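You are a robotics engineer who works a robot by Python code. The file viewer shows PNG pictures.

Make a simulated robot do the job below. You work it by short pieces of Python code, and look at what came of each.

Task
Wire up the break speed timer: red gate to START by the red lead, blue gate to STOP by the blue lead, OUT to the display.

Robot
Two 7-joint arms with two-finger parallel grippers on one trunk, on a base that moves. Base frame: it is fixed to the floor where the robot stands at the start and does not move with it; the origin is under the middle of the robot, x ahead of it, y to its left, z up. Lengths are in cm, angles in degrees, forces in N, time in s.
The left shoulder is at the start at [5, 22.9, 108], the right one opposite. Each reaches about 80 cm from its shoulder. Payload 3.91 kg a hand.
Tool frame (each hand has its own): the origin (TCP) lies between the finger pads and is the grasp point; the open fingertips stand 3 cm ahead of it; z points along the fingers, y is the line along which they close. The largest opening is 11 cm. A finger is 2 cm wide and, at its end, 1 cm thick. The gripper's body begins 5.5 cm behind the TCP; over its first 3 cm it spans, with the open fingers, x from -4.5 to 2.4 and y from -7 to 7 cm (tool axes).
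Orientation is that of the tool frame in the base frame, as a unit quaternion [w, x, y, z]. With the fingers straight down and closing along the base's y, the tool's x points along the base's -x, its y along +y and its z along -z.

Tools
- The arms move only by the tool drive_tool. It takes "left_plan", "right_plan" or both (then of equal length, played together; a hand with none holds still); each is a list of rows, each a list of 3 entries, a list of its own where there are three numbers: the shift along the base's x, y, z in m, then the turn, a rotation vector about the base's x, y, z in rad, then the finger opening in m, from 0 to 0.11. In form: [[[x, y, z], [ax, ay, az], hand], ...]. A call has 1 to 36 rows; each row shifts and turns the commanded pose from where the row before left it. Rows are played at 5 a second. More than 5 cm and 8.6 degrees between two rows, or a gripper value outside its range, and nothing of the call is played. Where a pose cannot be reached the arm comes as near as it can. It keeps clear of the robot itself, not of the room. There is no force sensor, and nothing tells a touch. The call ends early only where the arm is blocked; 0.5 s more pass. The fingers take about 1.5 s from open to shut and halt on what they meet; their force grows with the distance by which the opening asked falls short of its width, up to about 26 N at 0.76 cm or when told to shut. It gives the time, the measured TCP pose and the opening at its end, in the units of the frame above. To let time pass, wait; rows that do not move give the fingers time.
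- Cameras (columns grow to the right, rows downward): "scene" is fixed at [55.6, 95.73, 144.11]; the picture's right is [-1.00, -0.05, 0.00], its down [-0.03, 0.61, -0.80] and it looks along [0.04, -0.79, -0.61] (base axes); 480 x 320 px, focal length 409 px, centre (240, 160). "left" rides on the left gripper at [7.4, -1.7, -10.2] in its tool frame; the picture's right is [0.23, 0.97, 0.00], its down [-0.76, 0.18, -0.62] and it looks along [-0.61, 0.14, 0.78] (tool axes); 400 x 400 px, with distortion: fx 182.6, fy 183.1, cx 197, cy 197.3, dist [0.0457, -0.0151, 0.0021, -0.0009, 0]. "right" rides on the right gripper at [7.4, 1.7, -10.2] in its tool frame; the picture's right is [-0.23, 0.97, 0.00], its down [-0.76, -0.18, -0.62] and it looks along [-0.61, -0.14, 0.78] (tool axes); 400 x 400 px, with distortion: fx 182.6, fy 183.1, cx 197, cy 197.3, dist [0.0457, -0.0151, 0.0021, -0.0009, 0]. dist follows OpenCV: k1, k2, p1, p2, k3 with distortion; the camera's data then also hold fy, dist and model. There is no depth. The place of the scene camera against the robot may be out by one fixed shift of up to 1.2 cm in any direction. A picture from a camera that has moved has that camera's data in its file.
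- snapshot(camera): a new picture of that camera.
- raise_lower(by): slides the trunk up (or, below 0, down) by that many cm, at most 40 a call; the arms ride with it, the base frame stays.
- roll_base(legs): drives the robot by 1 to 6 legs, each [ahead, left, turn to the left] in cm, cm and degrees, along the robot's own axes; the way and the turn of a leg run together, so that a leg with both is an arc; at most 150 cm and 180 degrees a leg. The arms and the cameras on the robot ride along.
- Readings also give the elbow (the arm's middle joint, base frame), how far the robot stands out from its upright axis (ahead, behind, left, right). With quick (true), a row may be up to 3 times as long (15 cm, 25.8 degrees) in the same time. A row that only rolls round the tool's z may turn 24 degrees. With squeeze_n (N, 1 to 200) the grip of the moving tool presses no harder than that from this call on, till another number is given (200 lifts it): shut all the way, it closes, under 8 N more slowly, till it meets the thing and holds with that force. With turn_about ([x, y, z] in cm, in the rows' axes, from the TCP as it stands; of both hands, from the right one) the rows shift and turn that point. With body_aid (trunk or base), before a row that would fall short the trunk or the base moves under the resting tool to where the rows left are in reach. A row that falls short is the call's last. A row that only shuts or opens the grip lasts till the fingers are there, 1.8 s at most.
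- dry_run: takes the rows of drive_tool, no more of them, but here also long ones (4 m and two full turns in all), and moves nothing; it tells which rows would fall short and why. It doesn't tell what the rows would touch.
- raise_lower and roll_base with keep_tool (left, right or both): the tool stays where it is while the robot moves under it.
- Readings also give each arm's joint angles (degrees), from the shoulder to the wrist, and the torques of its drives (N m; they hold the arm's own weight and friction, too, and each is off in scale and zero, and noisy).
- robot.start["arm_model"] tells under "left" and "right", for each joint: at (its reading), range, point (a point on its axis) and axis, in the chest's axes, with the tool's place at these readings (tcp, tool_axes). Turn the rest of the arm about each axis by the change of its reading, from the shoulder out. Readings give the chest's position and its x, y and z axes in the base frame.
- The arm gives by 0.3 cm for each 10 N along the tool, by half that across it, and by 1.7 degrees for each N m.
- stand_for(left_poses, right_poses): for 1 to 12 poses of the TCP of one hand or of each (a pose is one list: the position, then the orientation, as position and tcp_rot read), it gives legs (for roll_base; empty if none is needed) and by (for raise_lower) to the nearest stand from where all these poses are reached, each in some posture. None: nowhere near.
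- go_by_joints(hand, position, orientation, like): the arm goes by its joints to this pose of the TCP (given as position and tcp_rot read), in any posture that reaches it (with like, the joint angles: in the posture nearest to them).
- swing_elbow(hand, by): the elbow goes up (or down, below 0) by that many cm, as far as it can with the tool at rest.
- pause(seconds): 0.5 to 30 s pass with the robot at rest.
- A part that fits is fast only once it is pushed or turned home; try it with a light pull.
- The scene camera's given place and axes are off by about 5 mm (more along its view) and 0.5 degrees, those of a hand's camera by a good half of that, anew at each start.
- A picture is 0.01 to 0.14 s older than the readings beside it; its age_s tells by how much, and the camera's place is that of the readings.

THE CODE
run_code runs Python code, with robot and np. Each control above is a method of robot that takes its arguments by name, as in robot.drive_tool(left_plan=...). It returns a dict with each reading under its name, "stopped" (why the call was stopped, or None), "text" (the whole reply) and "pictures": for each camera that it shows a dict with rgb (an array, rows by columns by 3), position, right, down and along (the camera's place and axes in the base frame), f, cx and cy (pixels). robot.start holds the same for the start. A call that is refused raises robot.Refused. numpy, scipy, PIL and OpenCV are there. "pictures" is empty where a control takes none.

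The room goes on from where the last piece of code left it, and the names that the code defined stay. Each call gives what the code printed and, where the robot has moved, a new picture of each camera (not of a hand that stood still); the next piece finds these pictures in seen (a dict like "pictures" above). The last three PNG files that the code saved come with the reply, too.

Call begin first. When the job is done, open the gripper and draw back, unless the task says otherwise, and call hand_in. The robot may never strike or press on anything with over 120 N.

Request:
begin()

```text
The code runs in /workdir/runs/start0.
time: 0.0
left_position: [41.44, 28.76, 105.64]
left_tcp_rot: [0.0, -0.001, 1.0, 0.001]
left_width: 11.01
left_joint angles: [98.9, 57.9, -70.1, 104.5, -77.6, 115.2, -129.7]
left_joint torques: [9.47, -1.06, 6.38, -1.44, 0.02, -0.1, 0.14]
left_elbow: [22.78, 48.4, 111.91]
right_position: [33.97, -9.46, 108.54]
right_tcp_rot: [0.0, 0.0, 1.0, 0.0]
right_width: 10.97
right_joint angles: [100.7, 28.9, -63.1, 112.1, -67.3, 115.2, -89.4]
right_joint torques: [9.26, -0.77, 5.4, -1.18, -0.04, 0.22, -0.12]
right_elbow: [32.27, -36.28, 113.89]
trunk travel left (down, up): [-30.0, 20.3]
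robot x, y, heading: [-0.18, -0.47, 0.3]
stands out: [46.3, 29.5, 55.1, 43.1]
chest position: [0.11, -0.02, 108.08]
chest axes: [[1.0, 0.0, 0.0], [0.0, 1.0, 0.0], [0.0, 0.0, 1.0]]
at 0 s; pictures: scene, right, left
```

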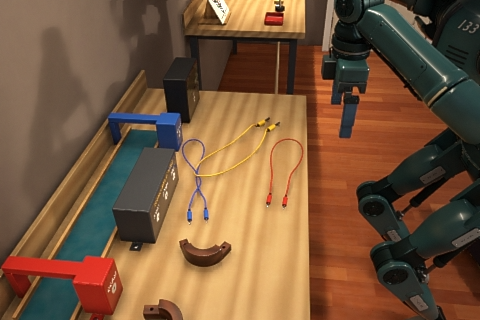

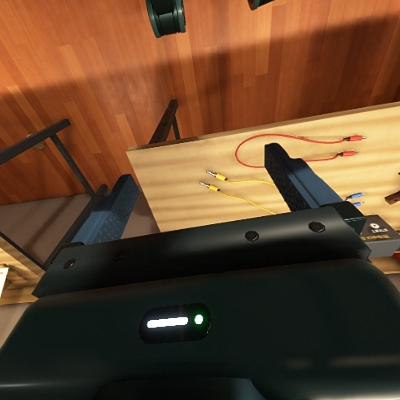

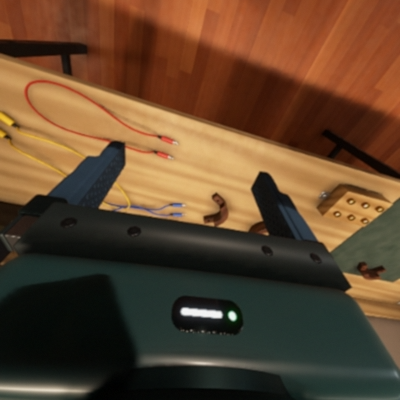

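```python
import json
from PIL import Image
print(robot.start.keys())
print(robot.start['arm_model'])
for k,v in robot.start['pictures'].items():
    print(k,{a:b for a,b in v.items() if a!='rgb'})
def save(img,name,s=3,box=None):
    im=Image.fromarray(img)
    if box: im=im.crop(box)
    im=im.resize((int(im.width*s),int(im.height*s)),Image.BICUBIC); im.save(name)
save(robot.start['pictures']['scene']['rgb'],'a.png',3)
```

```text
dict_keys(['stopped', 'text', 'time', 'left_position', 'left_tcp_rot', 'left_width', 'left_joint angles', 'left_joint torques', 'left_elbow', 'right_position', 'right_tcp_rot', 'right_width', 'right_joint angles', 'right_joint torques', 'right_elbow', 'trunk travel left (down, up)', 'robot x, y, heading', 'stands out', 'chest position', 'chest axes', 'pictures', 'arm_model'])
{'left': {'at': [98.91, 57.9, -70.05, 104.47, -77.58, 115.16, -129.74], 'range': [[-66.0, 170.0], [-23.0, 147.0], [-147.0, 147.0], [2.0, 144.0], [-164.0, 164.0], [-115.0, 115.0], [-172.0, 172.0]], 'point': [[5.0, 16.46, 0.0], [5.0, 22.9, 0.0], [9.88, 30.78, 0.77], [22.74, 48.16, 3.47], [29.69, 42.88, 7.94], [41.51, 28.69, 16.62], [41.51, 28.69, 11.12]], 'axis': [[0.0, -1.0, 0.0], [-0.1549, 0.0, 0.9879], [-0.525, -0.8471, -0.0823], [0.4311, -0.1813, -0.8839], [-0.5793, 0.6954, -0.4252], [0.7683, 0.6401, 0.0], [0.0, 0.0, 1.0]], 'slides': [False, False, False, False, False, False, False], 'tcp': [41.51, 28.69, -2.38], 'tool_axes': [[-1.0, -0.0011, 0.0], [-0.0011, 1.0, 0.0], [0.0, 0.0, -1.0]]}, 'right': {'at': [100.69, 28.92, -63.05, 112.12, -67.33, 115.16, -89.41], 'range': [[-66.0, 170.0], [-23.0, 147.0], [-147.0, 147.0], [2.0, 144.0], [-164.0, 164.0], [-115.0, 115.0], [-172.0, 172.0]], 'point': [[5.0, -16.46, 0.0], [5.0, -22.9, 0.0], [13.0, -27.4, 1.51], [32.34, -36.33,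 6.08], [34.1, -27.95, 10.86], [33.91, -9.49, 19.54], [33.91, -9.49, 14.04]], 'axis': [[0.0, -1.0, 0.0], [0.1855, 0.0, -0.9827], [0.8601, -0.4836, 0.1623], [-0.3807, -0.3967, 0.8353], [-0.0093, 0.9049, 0.4255], [-0.9999, -0.0106, 0.0006], [-0.0006, 0.0003, -1.0]], 'slides': [False, False, False, False, False, False, False], 'tcp': [33.9, -9.48, 0.54], 'tool_axes': [[-1.0, -0.0003, 0.0006], [-0.0003, 1.0, 0.0003], [-0.0006, 0.0003, -1.0]]}}
scene {'position': array([ 55.6 ,  95.73, 144.11]), 'right': array([-0.9986, -0.0532,  0.    ]), 'down': array([-0.0323,  0.6057, -0.795 ]), 'along': array([ 0.0423, -0.7939, -0.6066]), 'f': 409.0, 'cx': 240.0, 'cy': 160.0, 'age_s': 0.081}
right {'position': array([ 26.39,  -7.71, 118.87]), 'right': array([0.2265, 0.974 , 0.0022]), 'down': array([ 0.7615, -0.1785,  0.6231]), 'along': array([ 0.6073, -0.1395, -0.7822]), 'f': 182.6, 'cx': 197.0, 'cy': 197.3, 'fy': 183.1, 'dist': array([ 0.0457, -0.0151,  0.0021, -0.0009,  0.    ]), 'model': 'radial', 'age_s': 0.107}
left {'position': array([ 34.15,  27.14, 115.89]), 'right': array([-2.288e-01,  9.735e-01,  6.000e-04]), 'down': array([0.7615, 0.1785, 0.6231]), 'along': array([ 0.6065,  0.143 , -0.7822]), 'f': 182.6, 'cx': 197.0, 'cy': 197.3, 'fy': 183.1, 'dist': array([ 0.0457, -0.0151,  0.0021, -0.0009,  0.    ]), 'model': 'radial', 'age_s': 0.101}
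at 0 s; pictures: a.png
```

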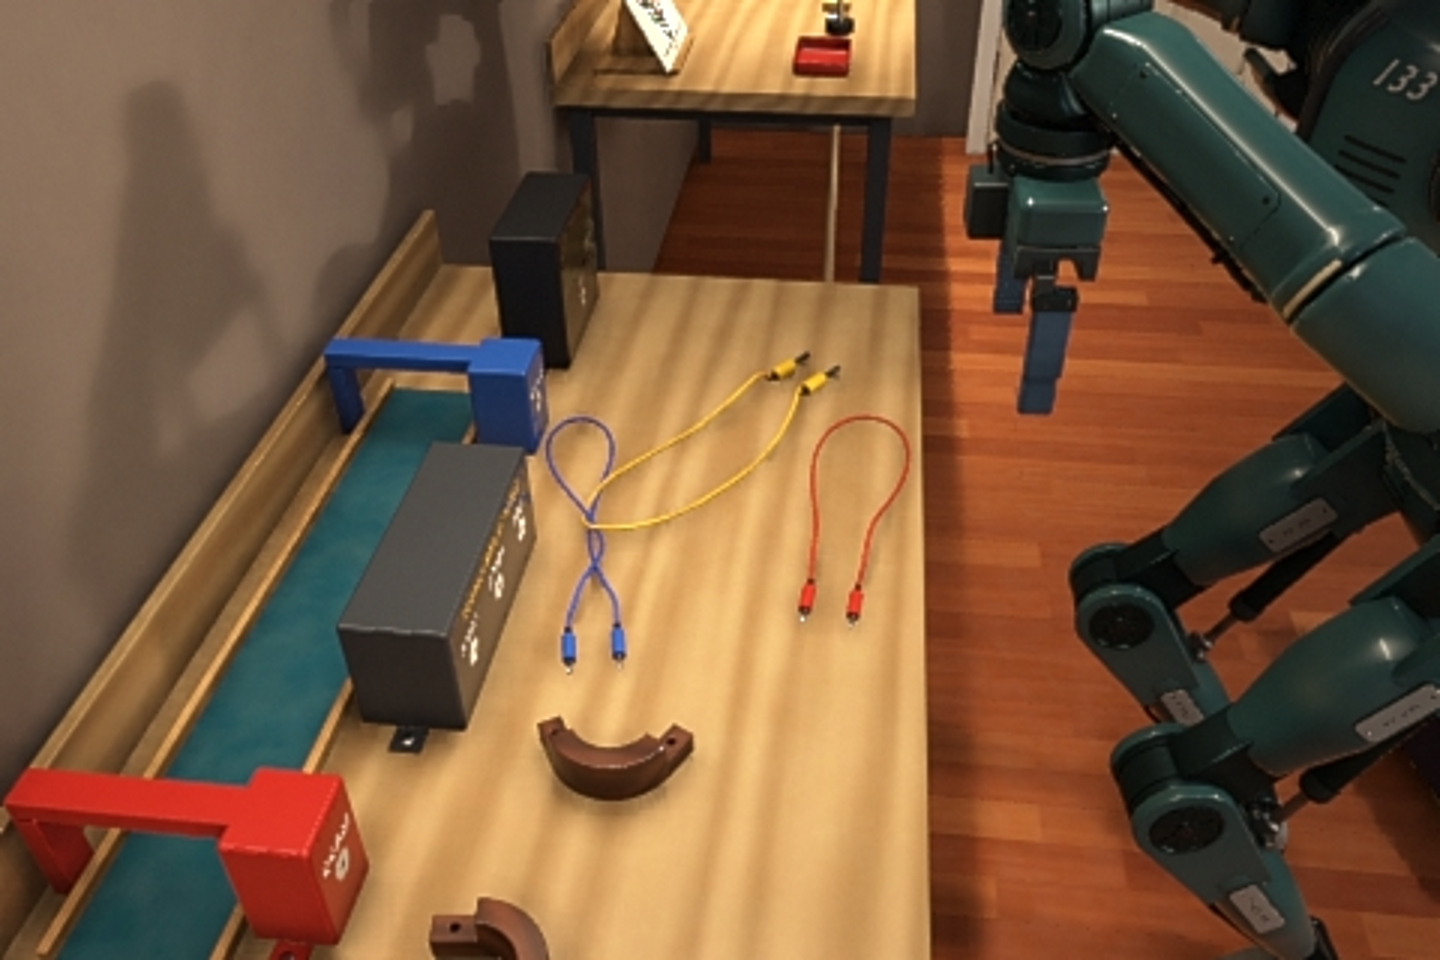

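```python
import cv2
from scipy.spatial.transform import Rotation as Rot
np.set_printoptions(precision=2,suppress=True,linewidth=150)
def ray(p,u,v):
    f=p['f']; fy=p.get('fy',f)
    if 'dist' in p:
        K=np.array([[f,0,p['cx']],[0,fy,p['cy']],[0,0,1]])
        x,y=cv2.undistortPointsIter(np.array([[[u,v]]],float),K,np.array(p['dist']),None,None,(3,50,1e-9))[0,0]
    else: x,y=(u-p['cx'])/f,(v-p['cy'])/fy
    d=x*np.array(p['right'])+y*np.array(p['down'])+np.array(p['along'])
    return np.array(p['position'],float),d/np.linalg.norm(d)
def proj(p,X):
    X=np.atleast_2d(np.array(X,float))-p['position']
    c=np.stack([X@p['right'],X@p['down'],X@p['along']],1)
    f=p['f']; fy=p.get('fy',f)
    K=np.array([[f,0,p['cx']],[0,fy,p['cy']],[0,0,1]])
    uv,_=cv2.projectPoints(c,np.zeros(3),np.zeros(3),K,np.array(p.get('dist',np.zeros(5)),float))
    return uv[:,0].squeeze()
def tri(obs):
    A=np.zeros((3,3));b=np.zeros(3);rs=[]
    for p,u,v in obs:
        o,d=ray(p,u,v);M=np.eye(3)-np.outer(d,d);A+=M;b+=M@o;rs.append((o,M))
    X=np.linalg.solve(A,b)
    return X,[round(float(np.linalg.norm(M@(X-o))),2) for o,M in rs]
def onz(p,u,v,z):
    o,d=ray(p,u,v);return o+d*(z-o[2])/d[2]
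def onx(p,u,v,x):
    o,d=ray(p,u,v);return o+d*(x-o[0])/d[0]
P0=robot.start['pictures']
print(tri([(P0['scene'],269,199),(P0['left'],162,155),(P0['right'],348,153.5)]))
print(tri([(P0['scene'],285,201),(P0['left'],166,139.5),(P0['right'],354,138)]))
save(P0['left']['rgb'],'b.png',3);save(P0['right']['rgb'],'c.png',3)
```

```text
(array([53.26, 23.43, 77.67]), [0.76, 0.5, 0.52])
(array([49.54, 23.84, 77.55]), [0.83, 0.54, 0.56])
at 0 s; pictures: b.png, c.png
```

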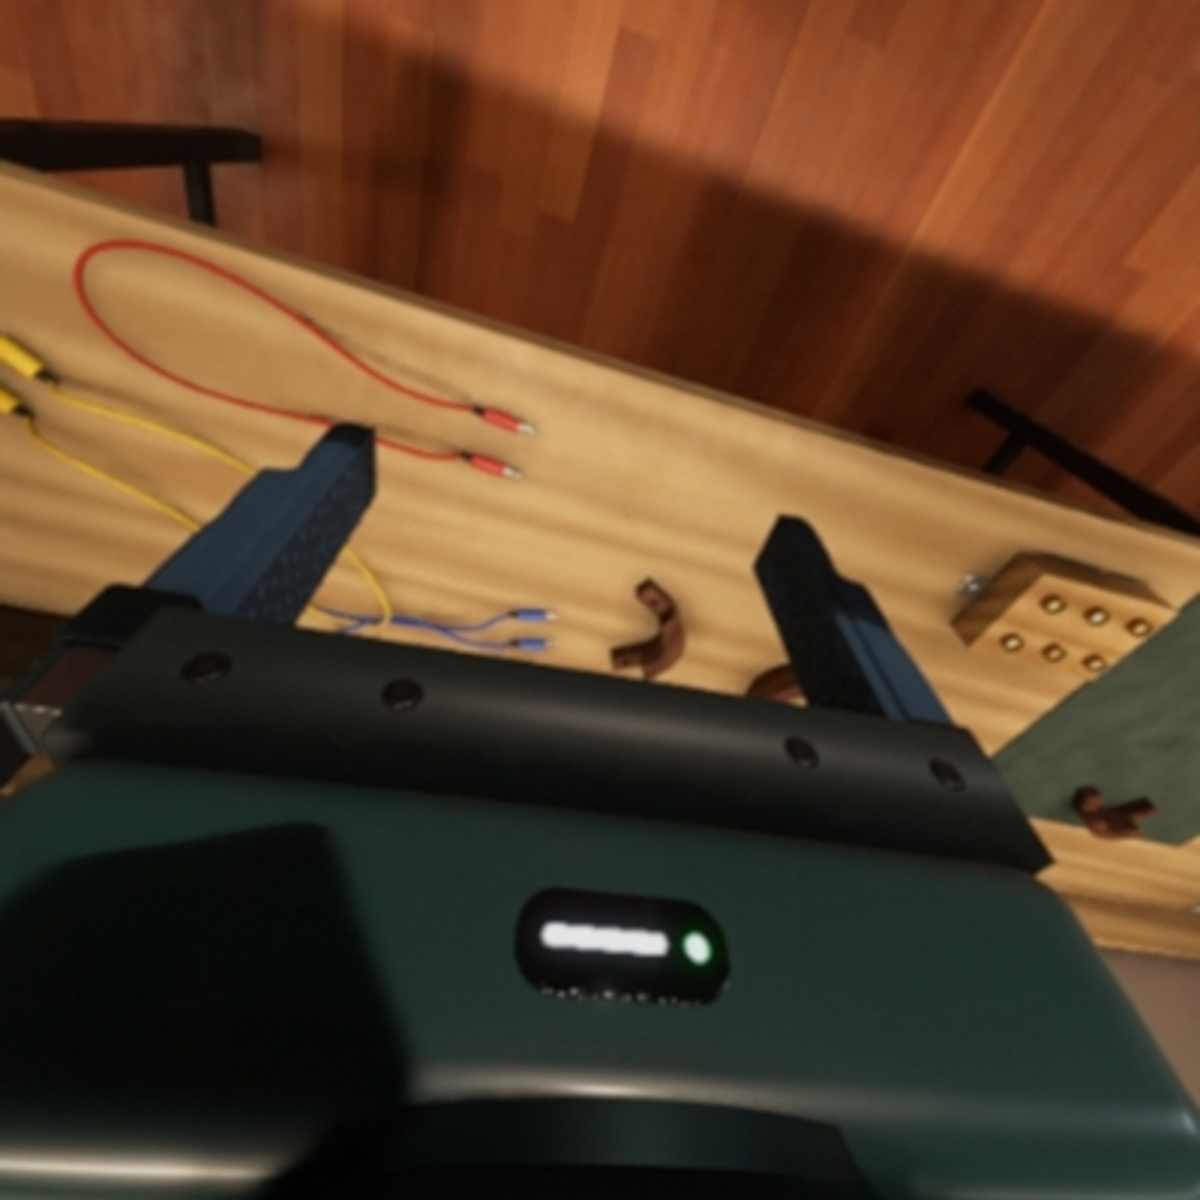

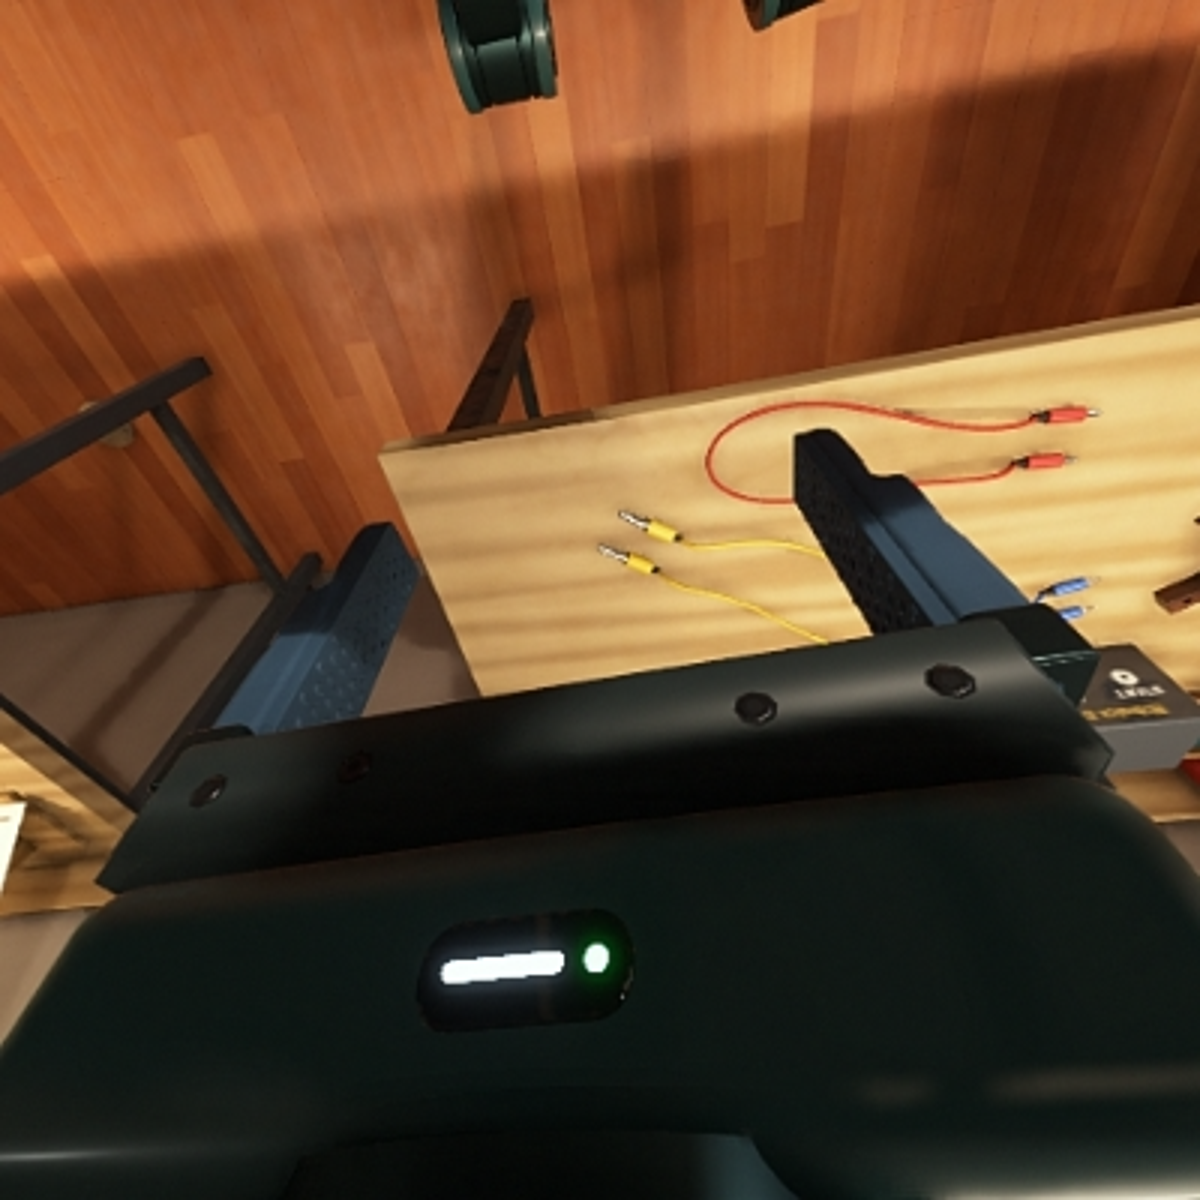

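```python
S=P0['scene']
zt=76.8
for n,(u,v) in dict(timer_fr=(465,727),timer_fl=(365,722),timer_br=(537,545),red_bfr=(340,945),red_bbr=(368,872),blue_fr=(537,452),blue_br=(550,415),disp_fr=(568,367),disp_br=(598,295),edge1=(918,288),edge2=(930,900),bp1=(569,646),bp2=(618,642),yp1=(783,369),yp2=(816,382),rp1=(807,597),rp2=(854,602),clamp=(615,770),clamp2=(490,935)).items():
    print(n,onz(S,u/3,v/3,zt))
save(S['rgb'],'a.png',6,(90,40,250,300))
```

```text
timer_fr [76.96 37.7  76.8 ]
timer_fl [84.24 37.62 76.8 ]
timer_br [75.26 17.51 76.8 ]
red_bfr [80.76 55.11 76.8 ]
red_bbr [80.51 49.96 76.8 ]
blue_fr [77.56  4.25 76.8 ]
blue_br [77.35 -1.88 76.8 ]
disp_fr [ 76.92 -10.66  76.8 ]
disp_br [ 75.85 -25.96  76.8 ]
edge1 [ 39.72 -29.52  76.8 ]
edge2 [44.9 50.1 76.8]
bp1 [70.76 29.24 76.8 ]
bp2 [67.05 28.61 76.8 ]
yp1 [ 54.84 -11.45  76.8 ]
yp2 [51.48 -9.17 76.8 ]
rp1 [52.48 22.75 76.8 ]
rp2 [48.73 23.13 76.8 ]
clamp [65.78 40.98 76.8 ]
clamp2 [71.84 53.96 76.8 ]
at 0 s; pictures: a.png
```

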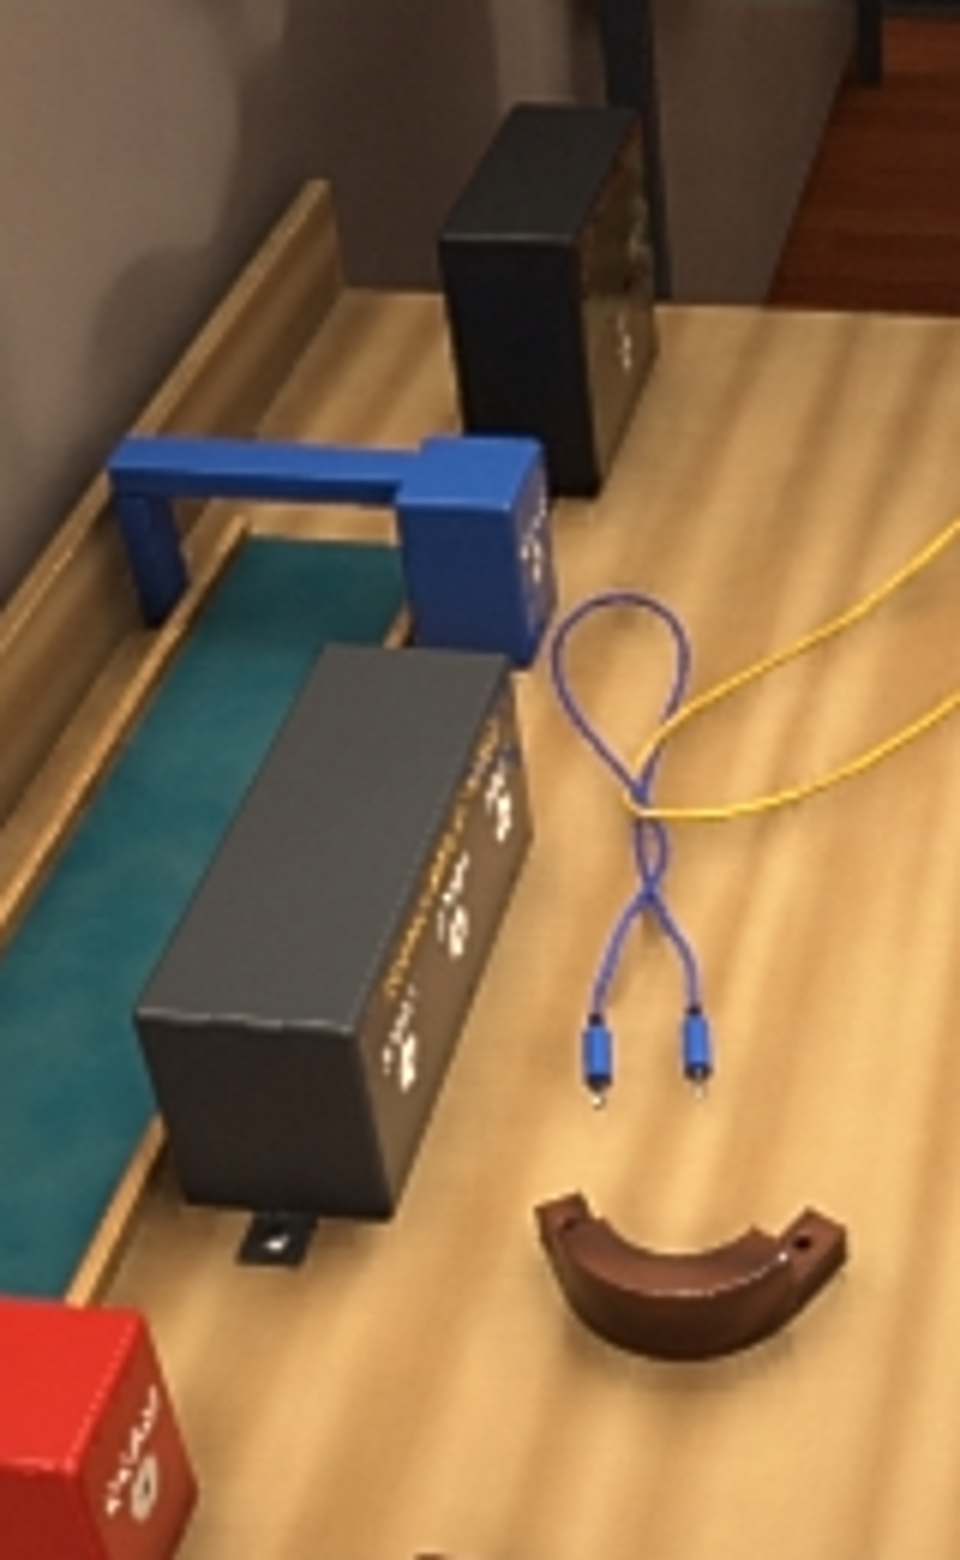

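```python
print('knee',tri([(S,1085/3,570/3),(P0['right'],495/3,100/3)]))
print('knee2',tri([(S,1125/3,750/3),(P0['right'],770/3,15/3)]))
ST=dict(robot.start)
R0=np.diag([-1.,1,-1])
def Rt(yaw,tilt,roll=0):
    return Rot.from_euler('z',yaw,degrees=True).as_matrix()@Rot.from_euler('x',roll,degrees=True).as_matrix()@Rot.from_euler('y',-tilt,degrees=True).as_matrix()@R0
def q2R(q): return Rot.from_quat([q[1],q[2],q[3],q[0]]).as_matrix()
def R2q(R):
    q=Rot.from_matrix(R).as_quat(); return [float(q[3]),float(q[0]),float(q[1]),float(q[2])]
def pose(h): return np.array(ST[h+'_position'],float),q2R(ST[h+'_tcp_rot'])
W={'left':0.11,'right':0.11}
def upd(r):
    ST.update({k:v for k,v in r.items() if k!='pictures'})
    if r.get('stopped'): print('STOPPED:',r['stopped'])
    return r
def rows_between(p0,Ra,p1,Rb,w,step=3.0,astep=6.0):
    dp=np.array(p1,float)-p0; rv=Rot.from_matrix(Rb@Ra.T).as_rotvec()
    n=int(max(1,np.ceil(np.linalg.norm(dp)/step),np.ceil(np.degrees(np.linalg.norm(rv))/astep)))
    return [[(dp/n/100).tolist(),(rv/n).tolist(),w] for _ in range(n)]
def play(h,rows,**kw):
    r=None
    for i in range(0,len(rows),36):
        r=upd(robot.drive_tool(**{h+'_plan':rows[i:i+36]},**kw))
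        if r.get('stopped'): break
    return r
def plan(h,wps,step=3.0,astep=6.0):
    p,R=pose(h);rows=[]
    for p1,R1 in wps:
        if R1 is None: R1=R
        if p1 is None: p1=p
        rows+=rows_between(p,R,p1,R1,W[h],step,astep);p,R=np.array(p1,float),R1
    return rows
def show(h):
    p,R=pose(h)
    print(h,p,'z',R[:,2],'y',R[:,1],'w',ST[h+'_width'],'J',ST[h+'_joint angles'],'elb',ST[h+'_elbow'],'t',ST['time'])
def mv(h,p=None,R=None,w=None,step=3.0,astep=6.0,**kw):
    if w is not None: W[h]=w
    r=play(h,plan(h,[(p,R)],step,astep),**kw); show(h); return r
def dry(h,wps):
    p,R=pose(h);rows=[]
    for p1,R1 in wps:
        rows+=rows_between(p,R,p1,R1,W[h],10,20);p,R=np.array(p1,float),R1
    r=robot.dry_run(**{h+'_plan':rows}); print(r['text']); return r
def snap(c):
    r=robot.snapshot(camera=c); return r['pictures'][c]
dry('right',[([55,-8,98],Rt(0,50))])
dry('left',[([55,35,100],Rt(0,50))])
```

```text
knee (array([ 19.78, -15.27,  47.96]), [1.4, 1.4])
knee2 (array([20.05, 10.74, 46.38]), [1.26, 1.26])
every row is in reach
every row is in reach
at 0 s; pictures: scene
```

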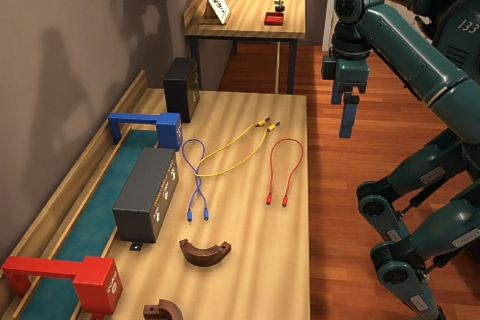

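```python
mv('right',[57,-8,98],Rt(0,50))
mv('left',[57,38,100],Rt(0,50))
pr=snap('right');pl=snap('left')
save(pr['rgb'],'a.png',3,(0,0,400,260));save(pl['rgb'],'b.png',3,(0,0,400,260))
```

```text
right [57.05 -8.04 98.05] z [ 0.76 -0.01 -0.64] y [ 0.  1. -0.] w 10.97 J [98.9, 29.2, -96.4, 104.7, -132.6, 76.2, -97.0] elb [32.75, -36.17, 112.17] t 2.3
left [56.93 38.   99.95] z [ 0.77 -0.   -0.64] y [-0.  1. -0.] w 11.01 J [83.1, 72.6, -74.6, 104.5, -118.2, 57.0, -141.9] elb [15.91, 52.21, 107.26] t 4.6
at 5 s; pictures: scene, right, left, a.png, b.png
```

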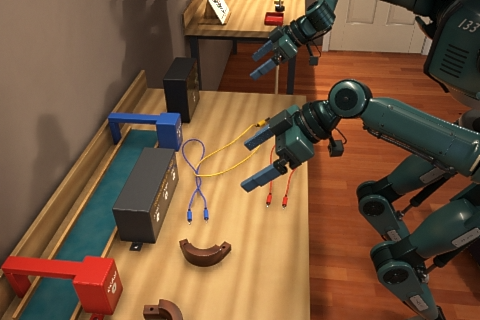

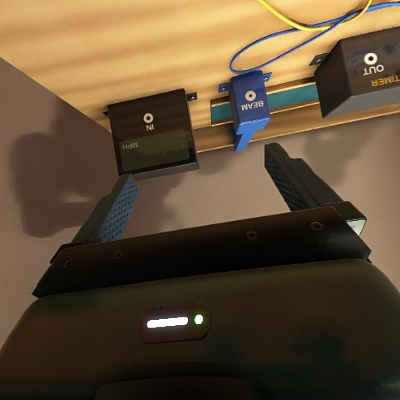

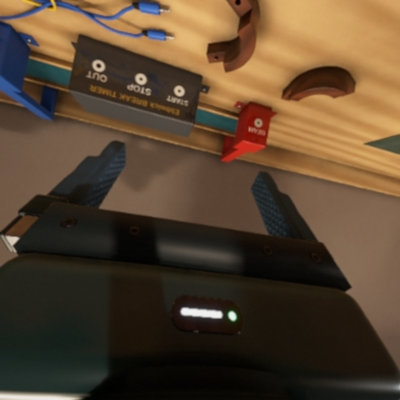

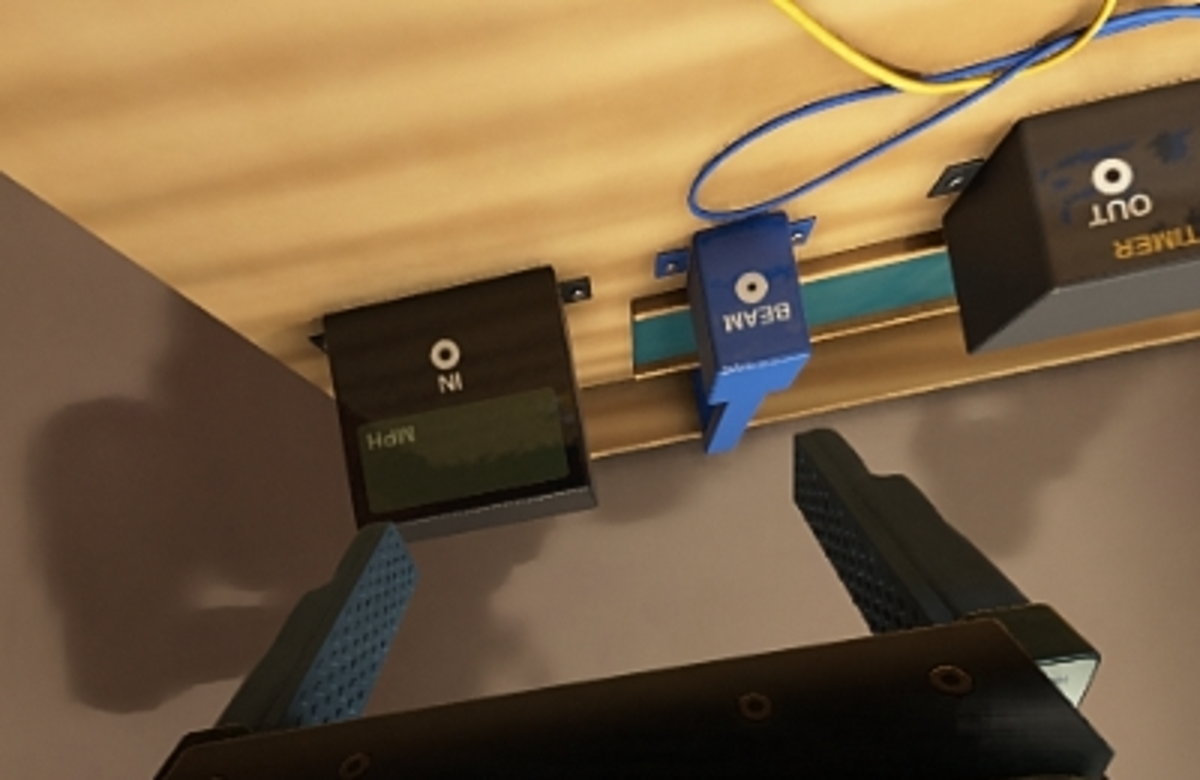

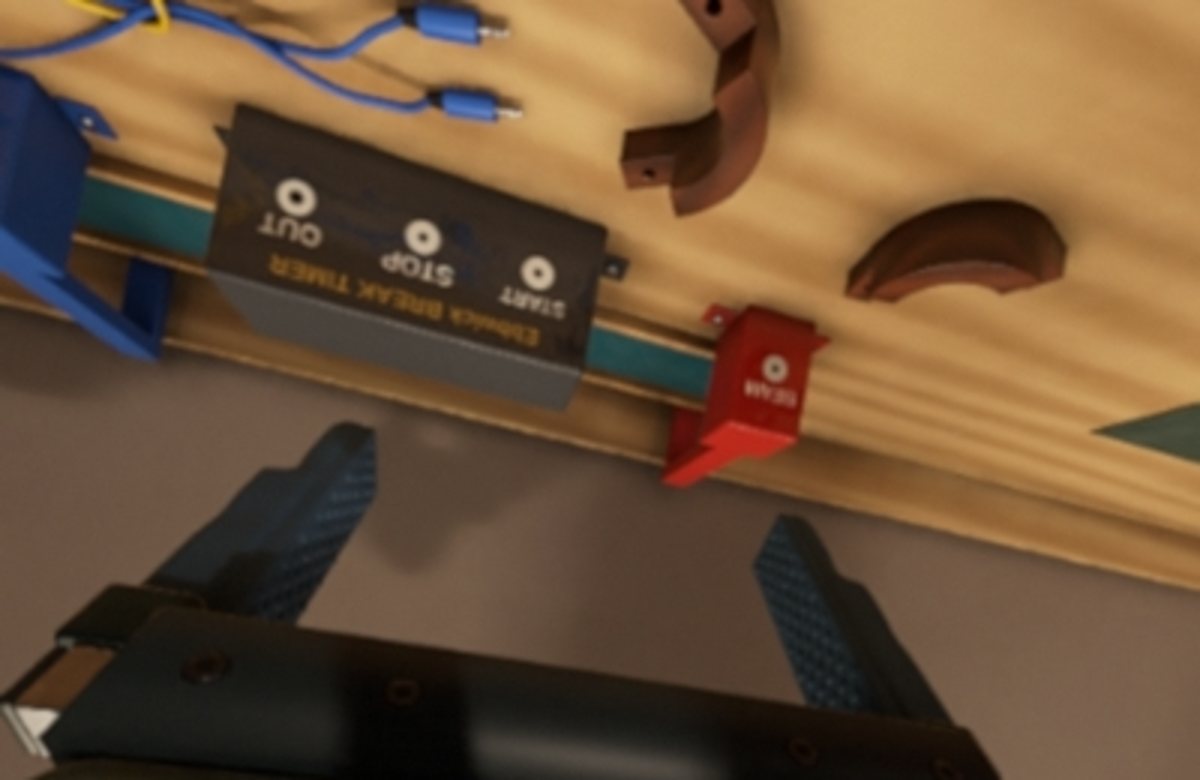

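```python
V={'r0':pr,'l0':pl}
mv('left',[45,48,110],Rt(50,35))
pl=snap('left')
save(pl['rgb'][::-1,::-1],'b.png',3,(0,140,400,400))
```

```text
left [ 44.95  47.91 110.18] z [ 0.37  0.44 -0.82] y [-0.76  0.65 -0.  ] w 11.01 J [98.1, 73.8, -66.5, 103.6, -116.6, 110.0, -113.4] elb [14.94, 52.35, 110.21] t 6.8
at 7 s; pictures: scene, left, b.png
```

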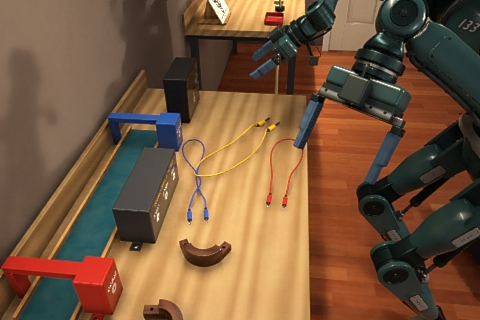

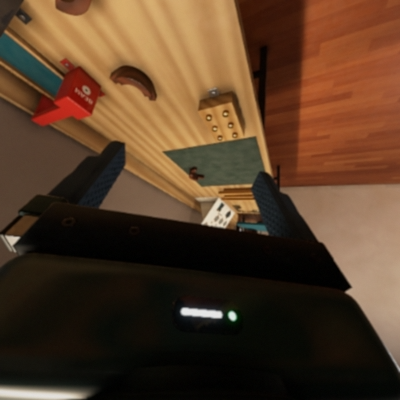

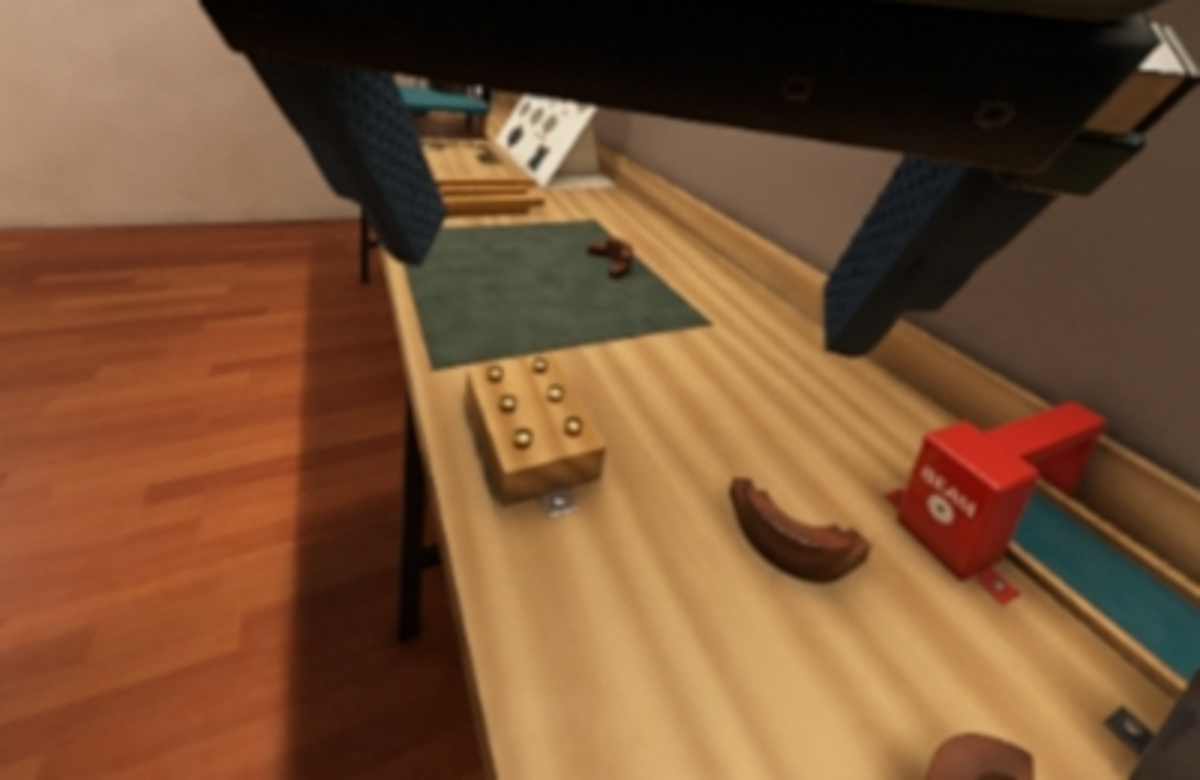

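```python
mv('right',[47,-10,104],Rt(0,35))
r=upd(robot.roll_base(legs=[[0,45,0],[13,0,0]]))
print(r['text'])
```

```text
right [ 46.89 -10.01 103.93] z [ 0.58  0.01 -0.82] y [-0.    1.    0.01] w 10.97 J [107.0, 35.9, -86.8, 117.0, -106.5, 89.6, -99.1] elb [30.15, -39.49, 115.99] t 8.2
time: 13.8
left_position: [57.91, 92.65, 110.07]
left_tcp_rot: [0.273, -0.4, 0.865, 0.127]
left_width: 11.01
left_joint angles: [98.1, 73.8, -66.6, 103.6, -116.7, 109.9, -113.4]
left_joint torques: [7.44, -1.19, 6.21, -0.62, -0.45, -0.32, 0.13]
left_elbow: [28.08, 97.04, 110.62]
right_position: [59.84, 34.57, 103.86]
right_tcp_rot: [0.301, 0.0, 0.953, 0.003]
right_width: 10.97
right_joint angles: [107.0, 35.8, -86.8, 116.9, -106.4, 89.6, -99.1]
right_joint torques: [9.83, -0.73, 6.12, -1.42, -0.67, 0.11, -0.08]
right_elbow: [43.04, 5.16, 115.86]
trunk travel left (down, up): [-30.2, 20.1]
robot x, y, heading: [12.82, 44.48, -0.0]
stands out: [51.6, 29.5, 58.6, 45.3]
chest position: [12.97, 44.72, 108.24]
chest axes: [[1.0, 0.0008, -0.0002], [-0.0008, 1.0, 0.0], [0.0002, 0.0, 1.0]]
at 14 s; pictures: scene, right, left
```

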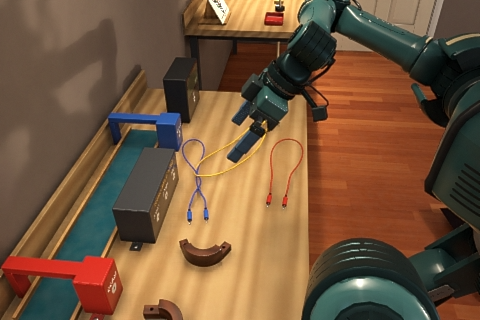

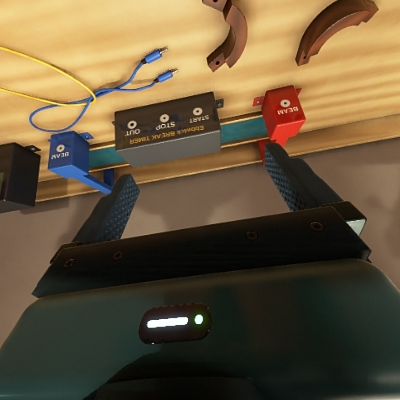

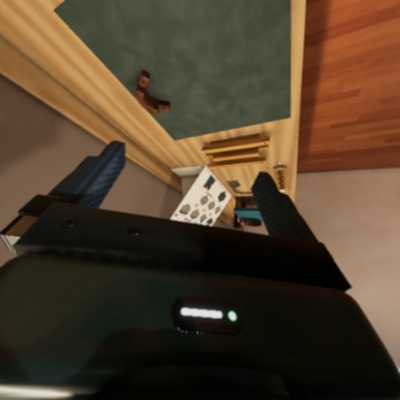

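```python
def grab(c,name):
    p=snap(c); p=dict(p)
    if c!='scene':
        p['tcp'],p['R']=pose(c); p['J']=np.array(ST[c+'_joint angles']); p['chest']=np.array(ST['chest position']); p['cax']=np.array(ST['chest axes'])
    p['cam']=c; V[name]=p; return p
grab('right','c0')
poses=[([66,42,95],Rt(0,40)),([68,50,92],Rt(0,30)),([66,48,92],Rt(-30,40)),([68,33,90],Rt(0,30)),([66,25,92],Rt(30,40)),([66,20,90],Rt(0,35)),([66,8,92],Rt(-10,40)),([66,22,92],Rt(-35,35))]
dry('right',poses)
for i,(p,R) in enumerate(poses):
    mv('right',p,R); grab('right','c%d'%(i+1))
im=np.vstack([np.hstack([V['c%d'%(3*j+i)]['rgb'][:240] for i in range(3)]) for j in range(3)])
save(im,'a.png',1.4)
```

```text
every row is in reach
right [66.01 42.08 95.11] z [ 0.64 -0.   -0.77] y [ 0.  1. -0.] w 10.97 J [97.3, 20.3, -95.7, 102.6, -124.2, 81.4, -93.3] elb [47.41, 12.99, 111.48] t 15.4
right [67.98 50.   91.92] z [ 0.51  0.01 -0.86] y [0.   1.   0.01] w 10.97 J [93.4, 4.4, -94.2, 80.2, -115.7, 79.7, -100.6] elb [48.76, 21.82, 109.85] t 16.5
right [66.03 48.02 92.  ] z [ 0.55 -0.32 -0.77] y [ 0.5   0.87 -0.  ] w 10.97 J [94.6, -2.3, -98.5, 79.3, -120.8, 97.1, -69.2] elb [48.88, 25.48, 110.57] t 18.1
right [68.05 33.09 90.  ] z [ 0.5   0.   -0.86] y [-0.  1. -0.] w 10.97 J [94.6, 33.3, -99.0, 100.7, -116.4, 72.5, -106.8] elb [45.03, 6.48, 109.88] t 19.8
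right [66.11 24.9  91.93] z [ 0.56  0.32 -0.76] y [-0.5   0.87 -0.  ] w 10.97 J [94.3, 58.8, -98.5, 111.8, -109.6, 48.7, -148.7] elb [36.02, -3.76, 109.45] t 21.3
right [66.   20.03 90.06] z [ 0.57 -0.   -0.82] y [ 0.01  1.   -0.  ] w 10.97 J [93.1, 57.3, -98.6, 112.6, -121.6, 65.9, -116.2] elb [36.49, -3.4, 108.93] t 23.0
right [65.9   7.9  91.98] z [ 0.63 -0.11 -0.77] y [0.17 0.99 0.01] w 10.97 J [92.8, 72.5, -96.4, 111.1, -123.7, 61.4, -121.7] elb [29.22, -7.22, 108.58] t 24.5
right [66.03 22.23 91.97] z [ 0.46 -0.34 -0.82] y [ 0.58  0.82 -0.01] w 10.97 J [95.3, 42.1, -97.3, 106.5, -121.7, 91.6, -79.9] elb [42.44, 2.72, 109.7] t 25.9
at 26 s; pictures: scene, right, a.png
```

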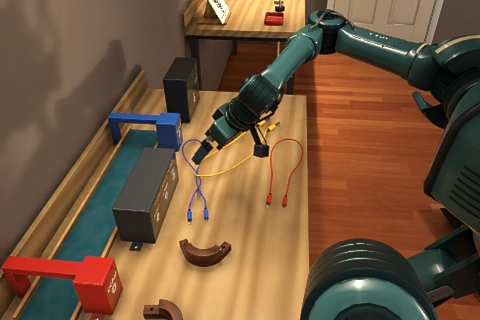

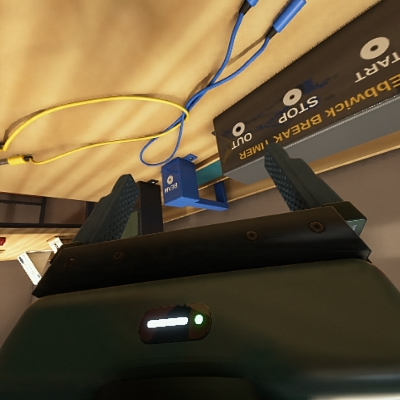

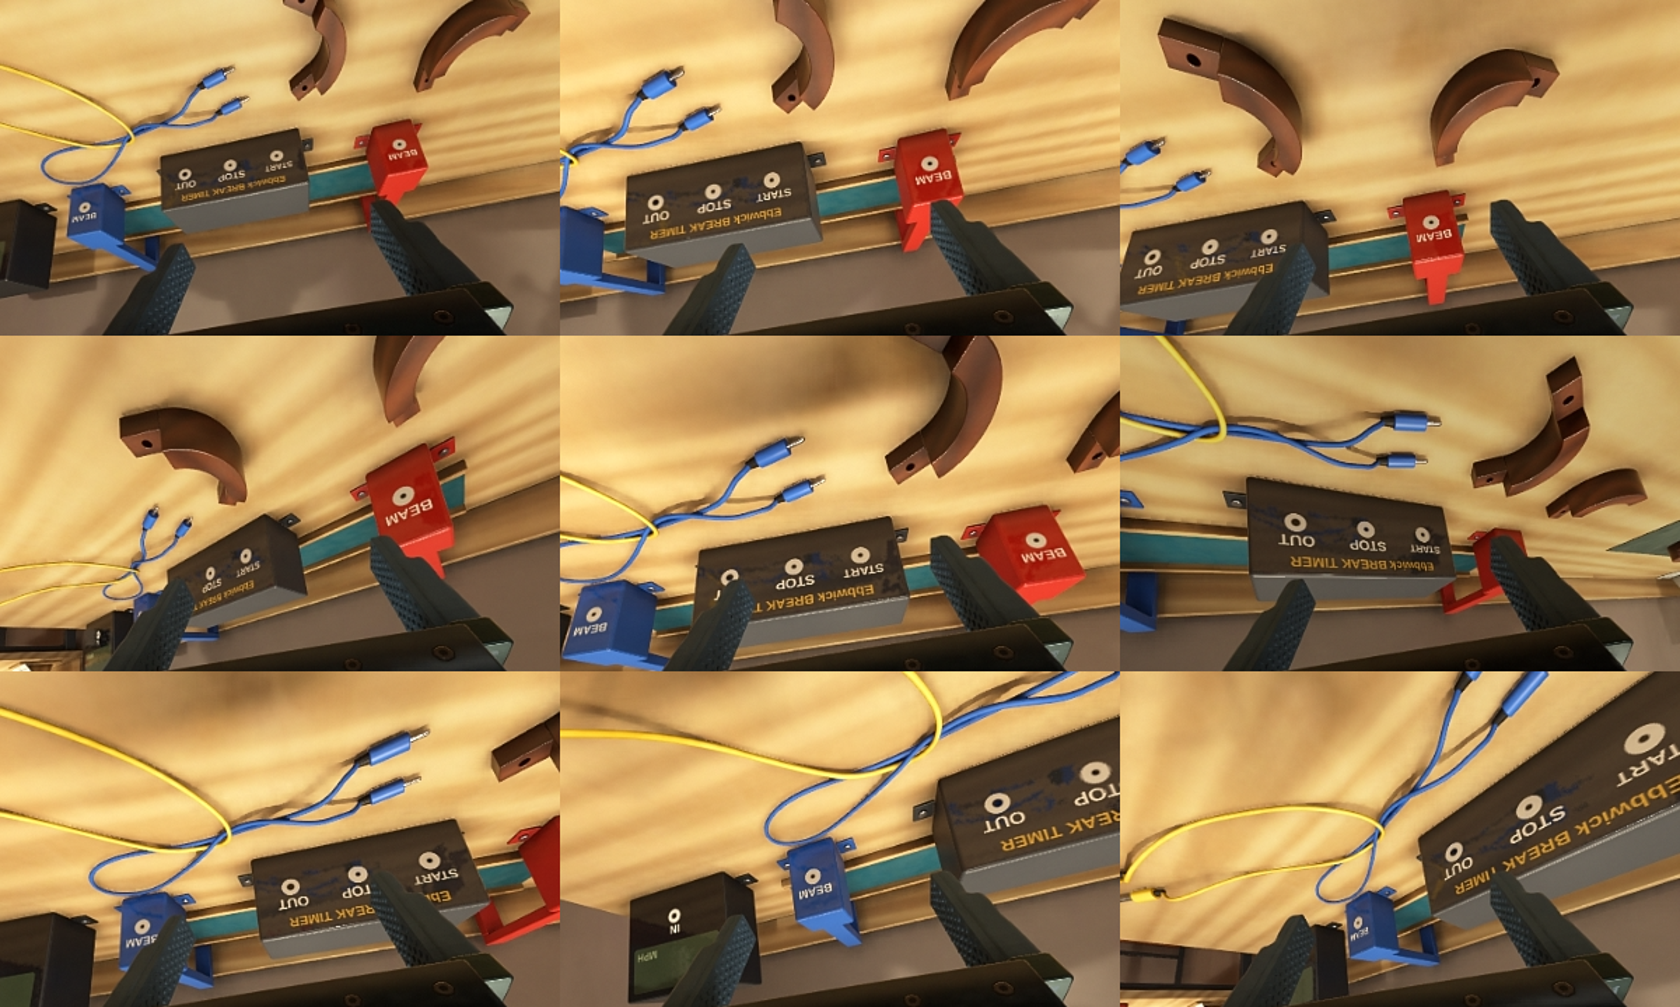

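```python
save(V['c7']['rgb'],'a.png',6,(130,0,400,150))
save(V['c6']['rgb'],'b.png',6,(50,30,320,180))
save(V['c5']['rgb'],'c.png',6,(0,0,260,120))
```

```text
at 26 s; pictures: a.png, b.png, c.png
```

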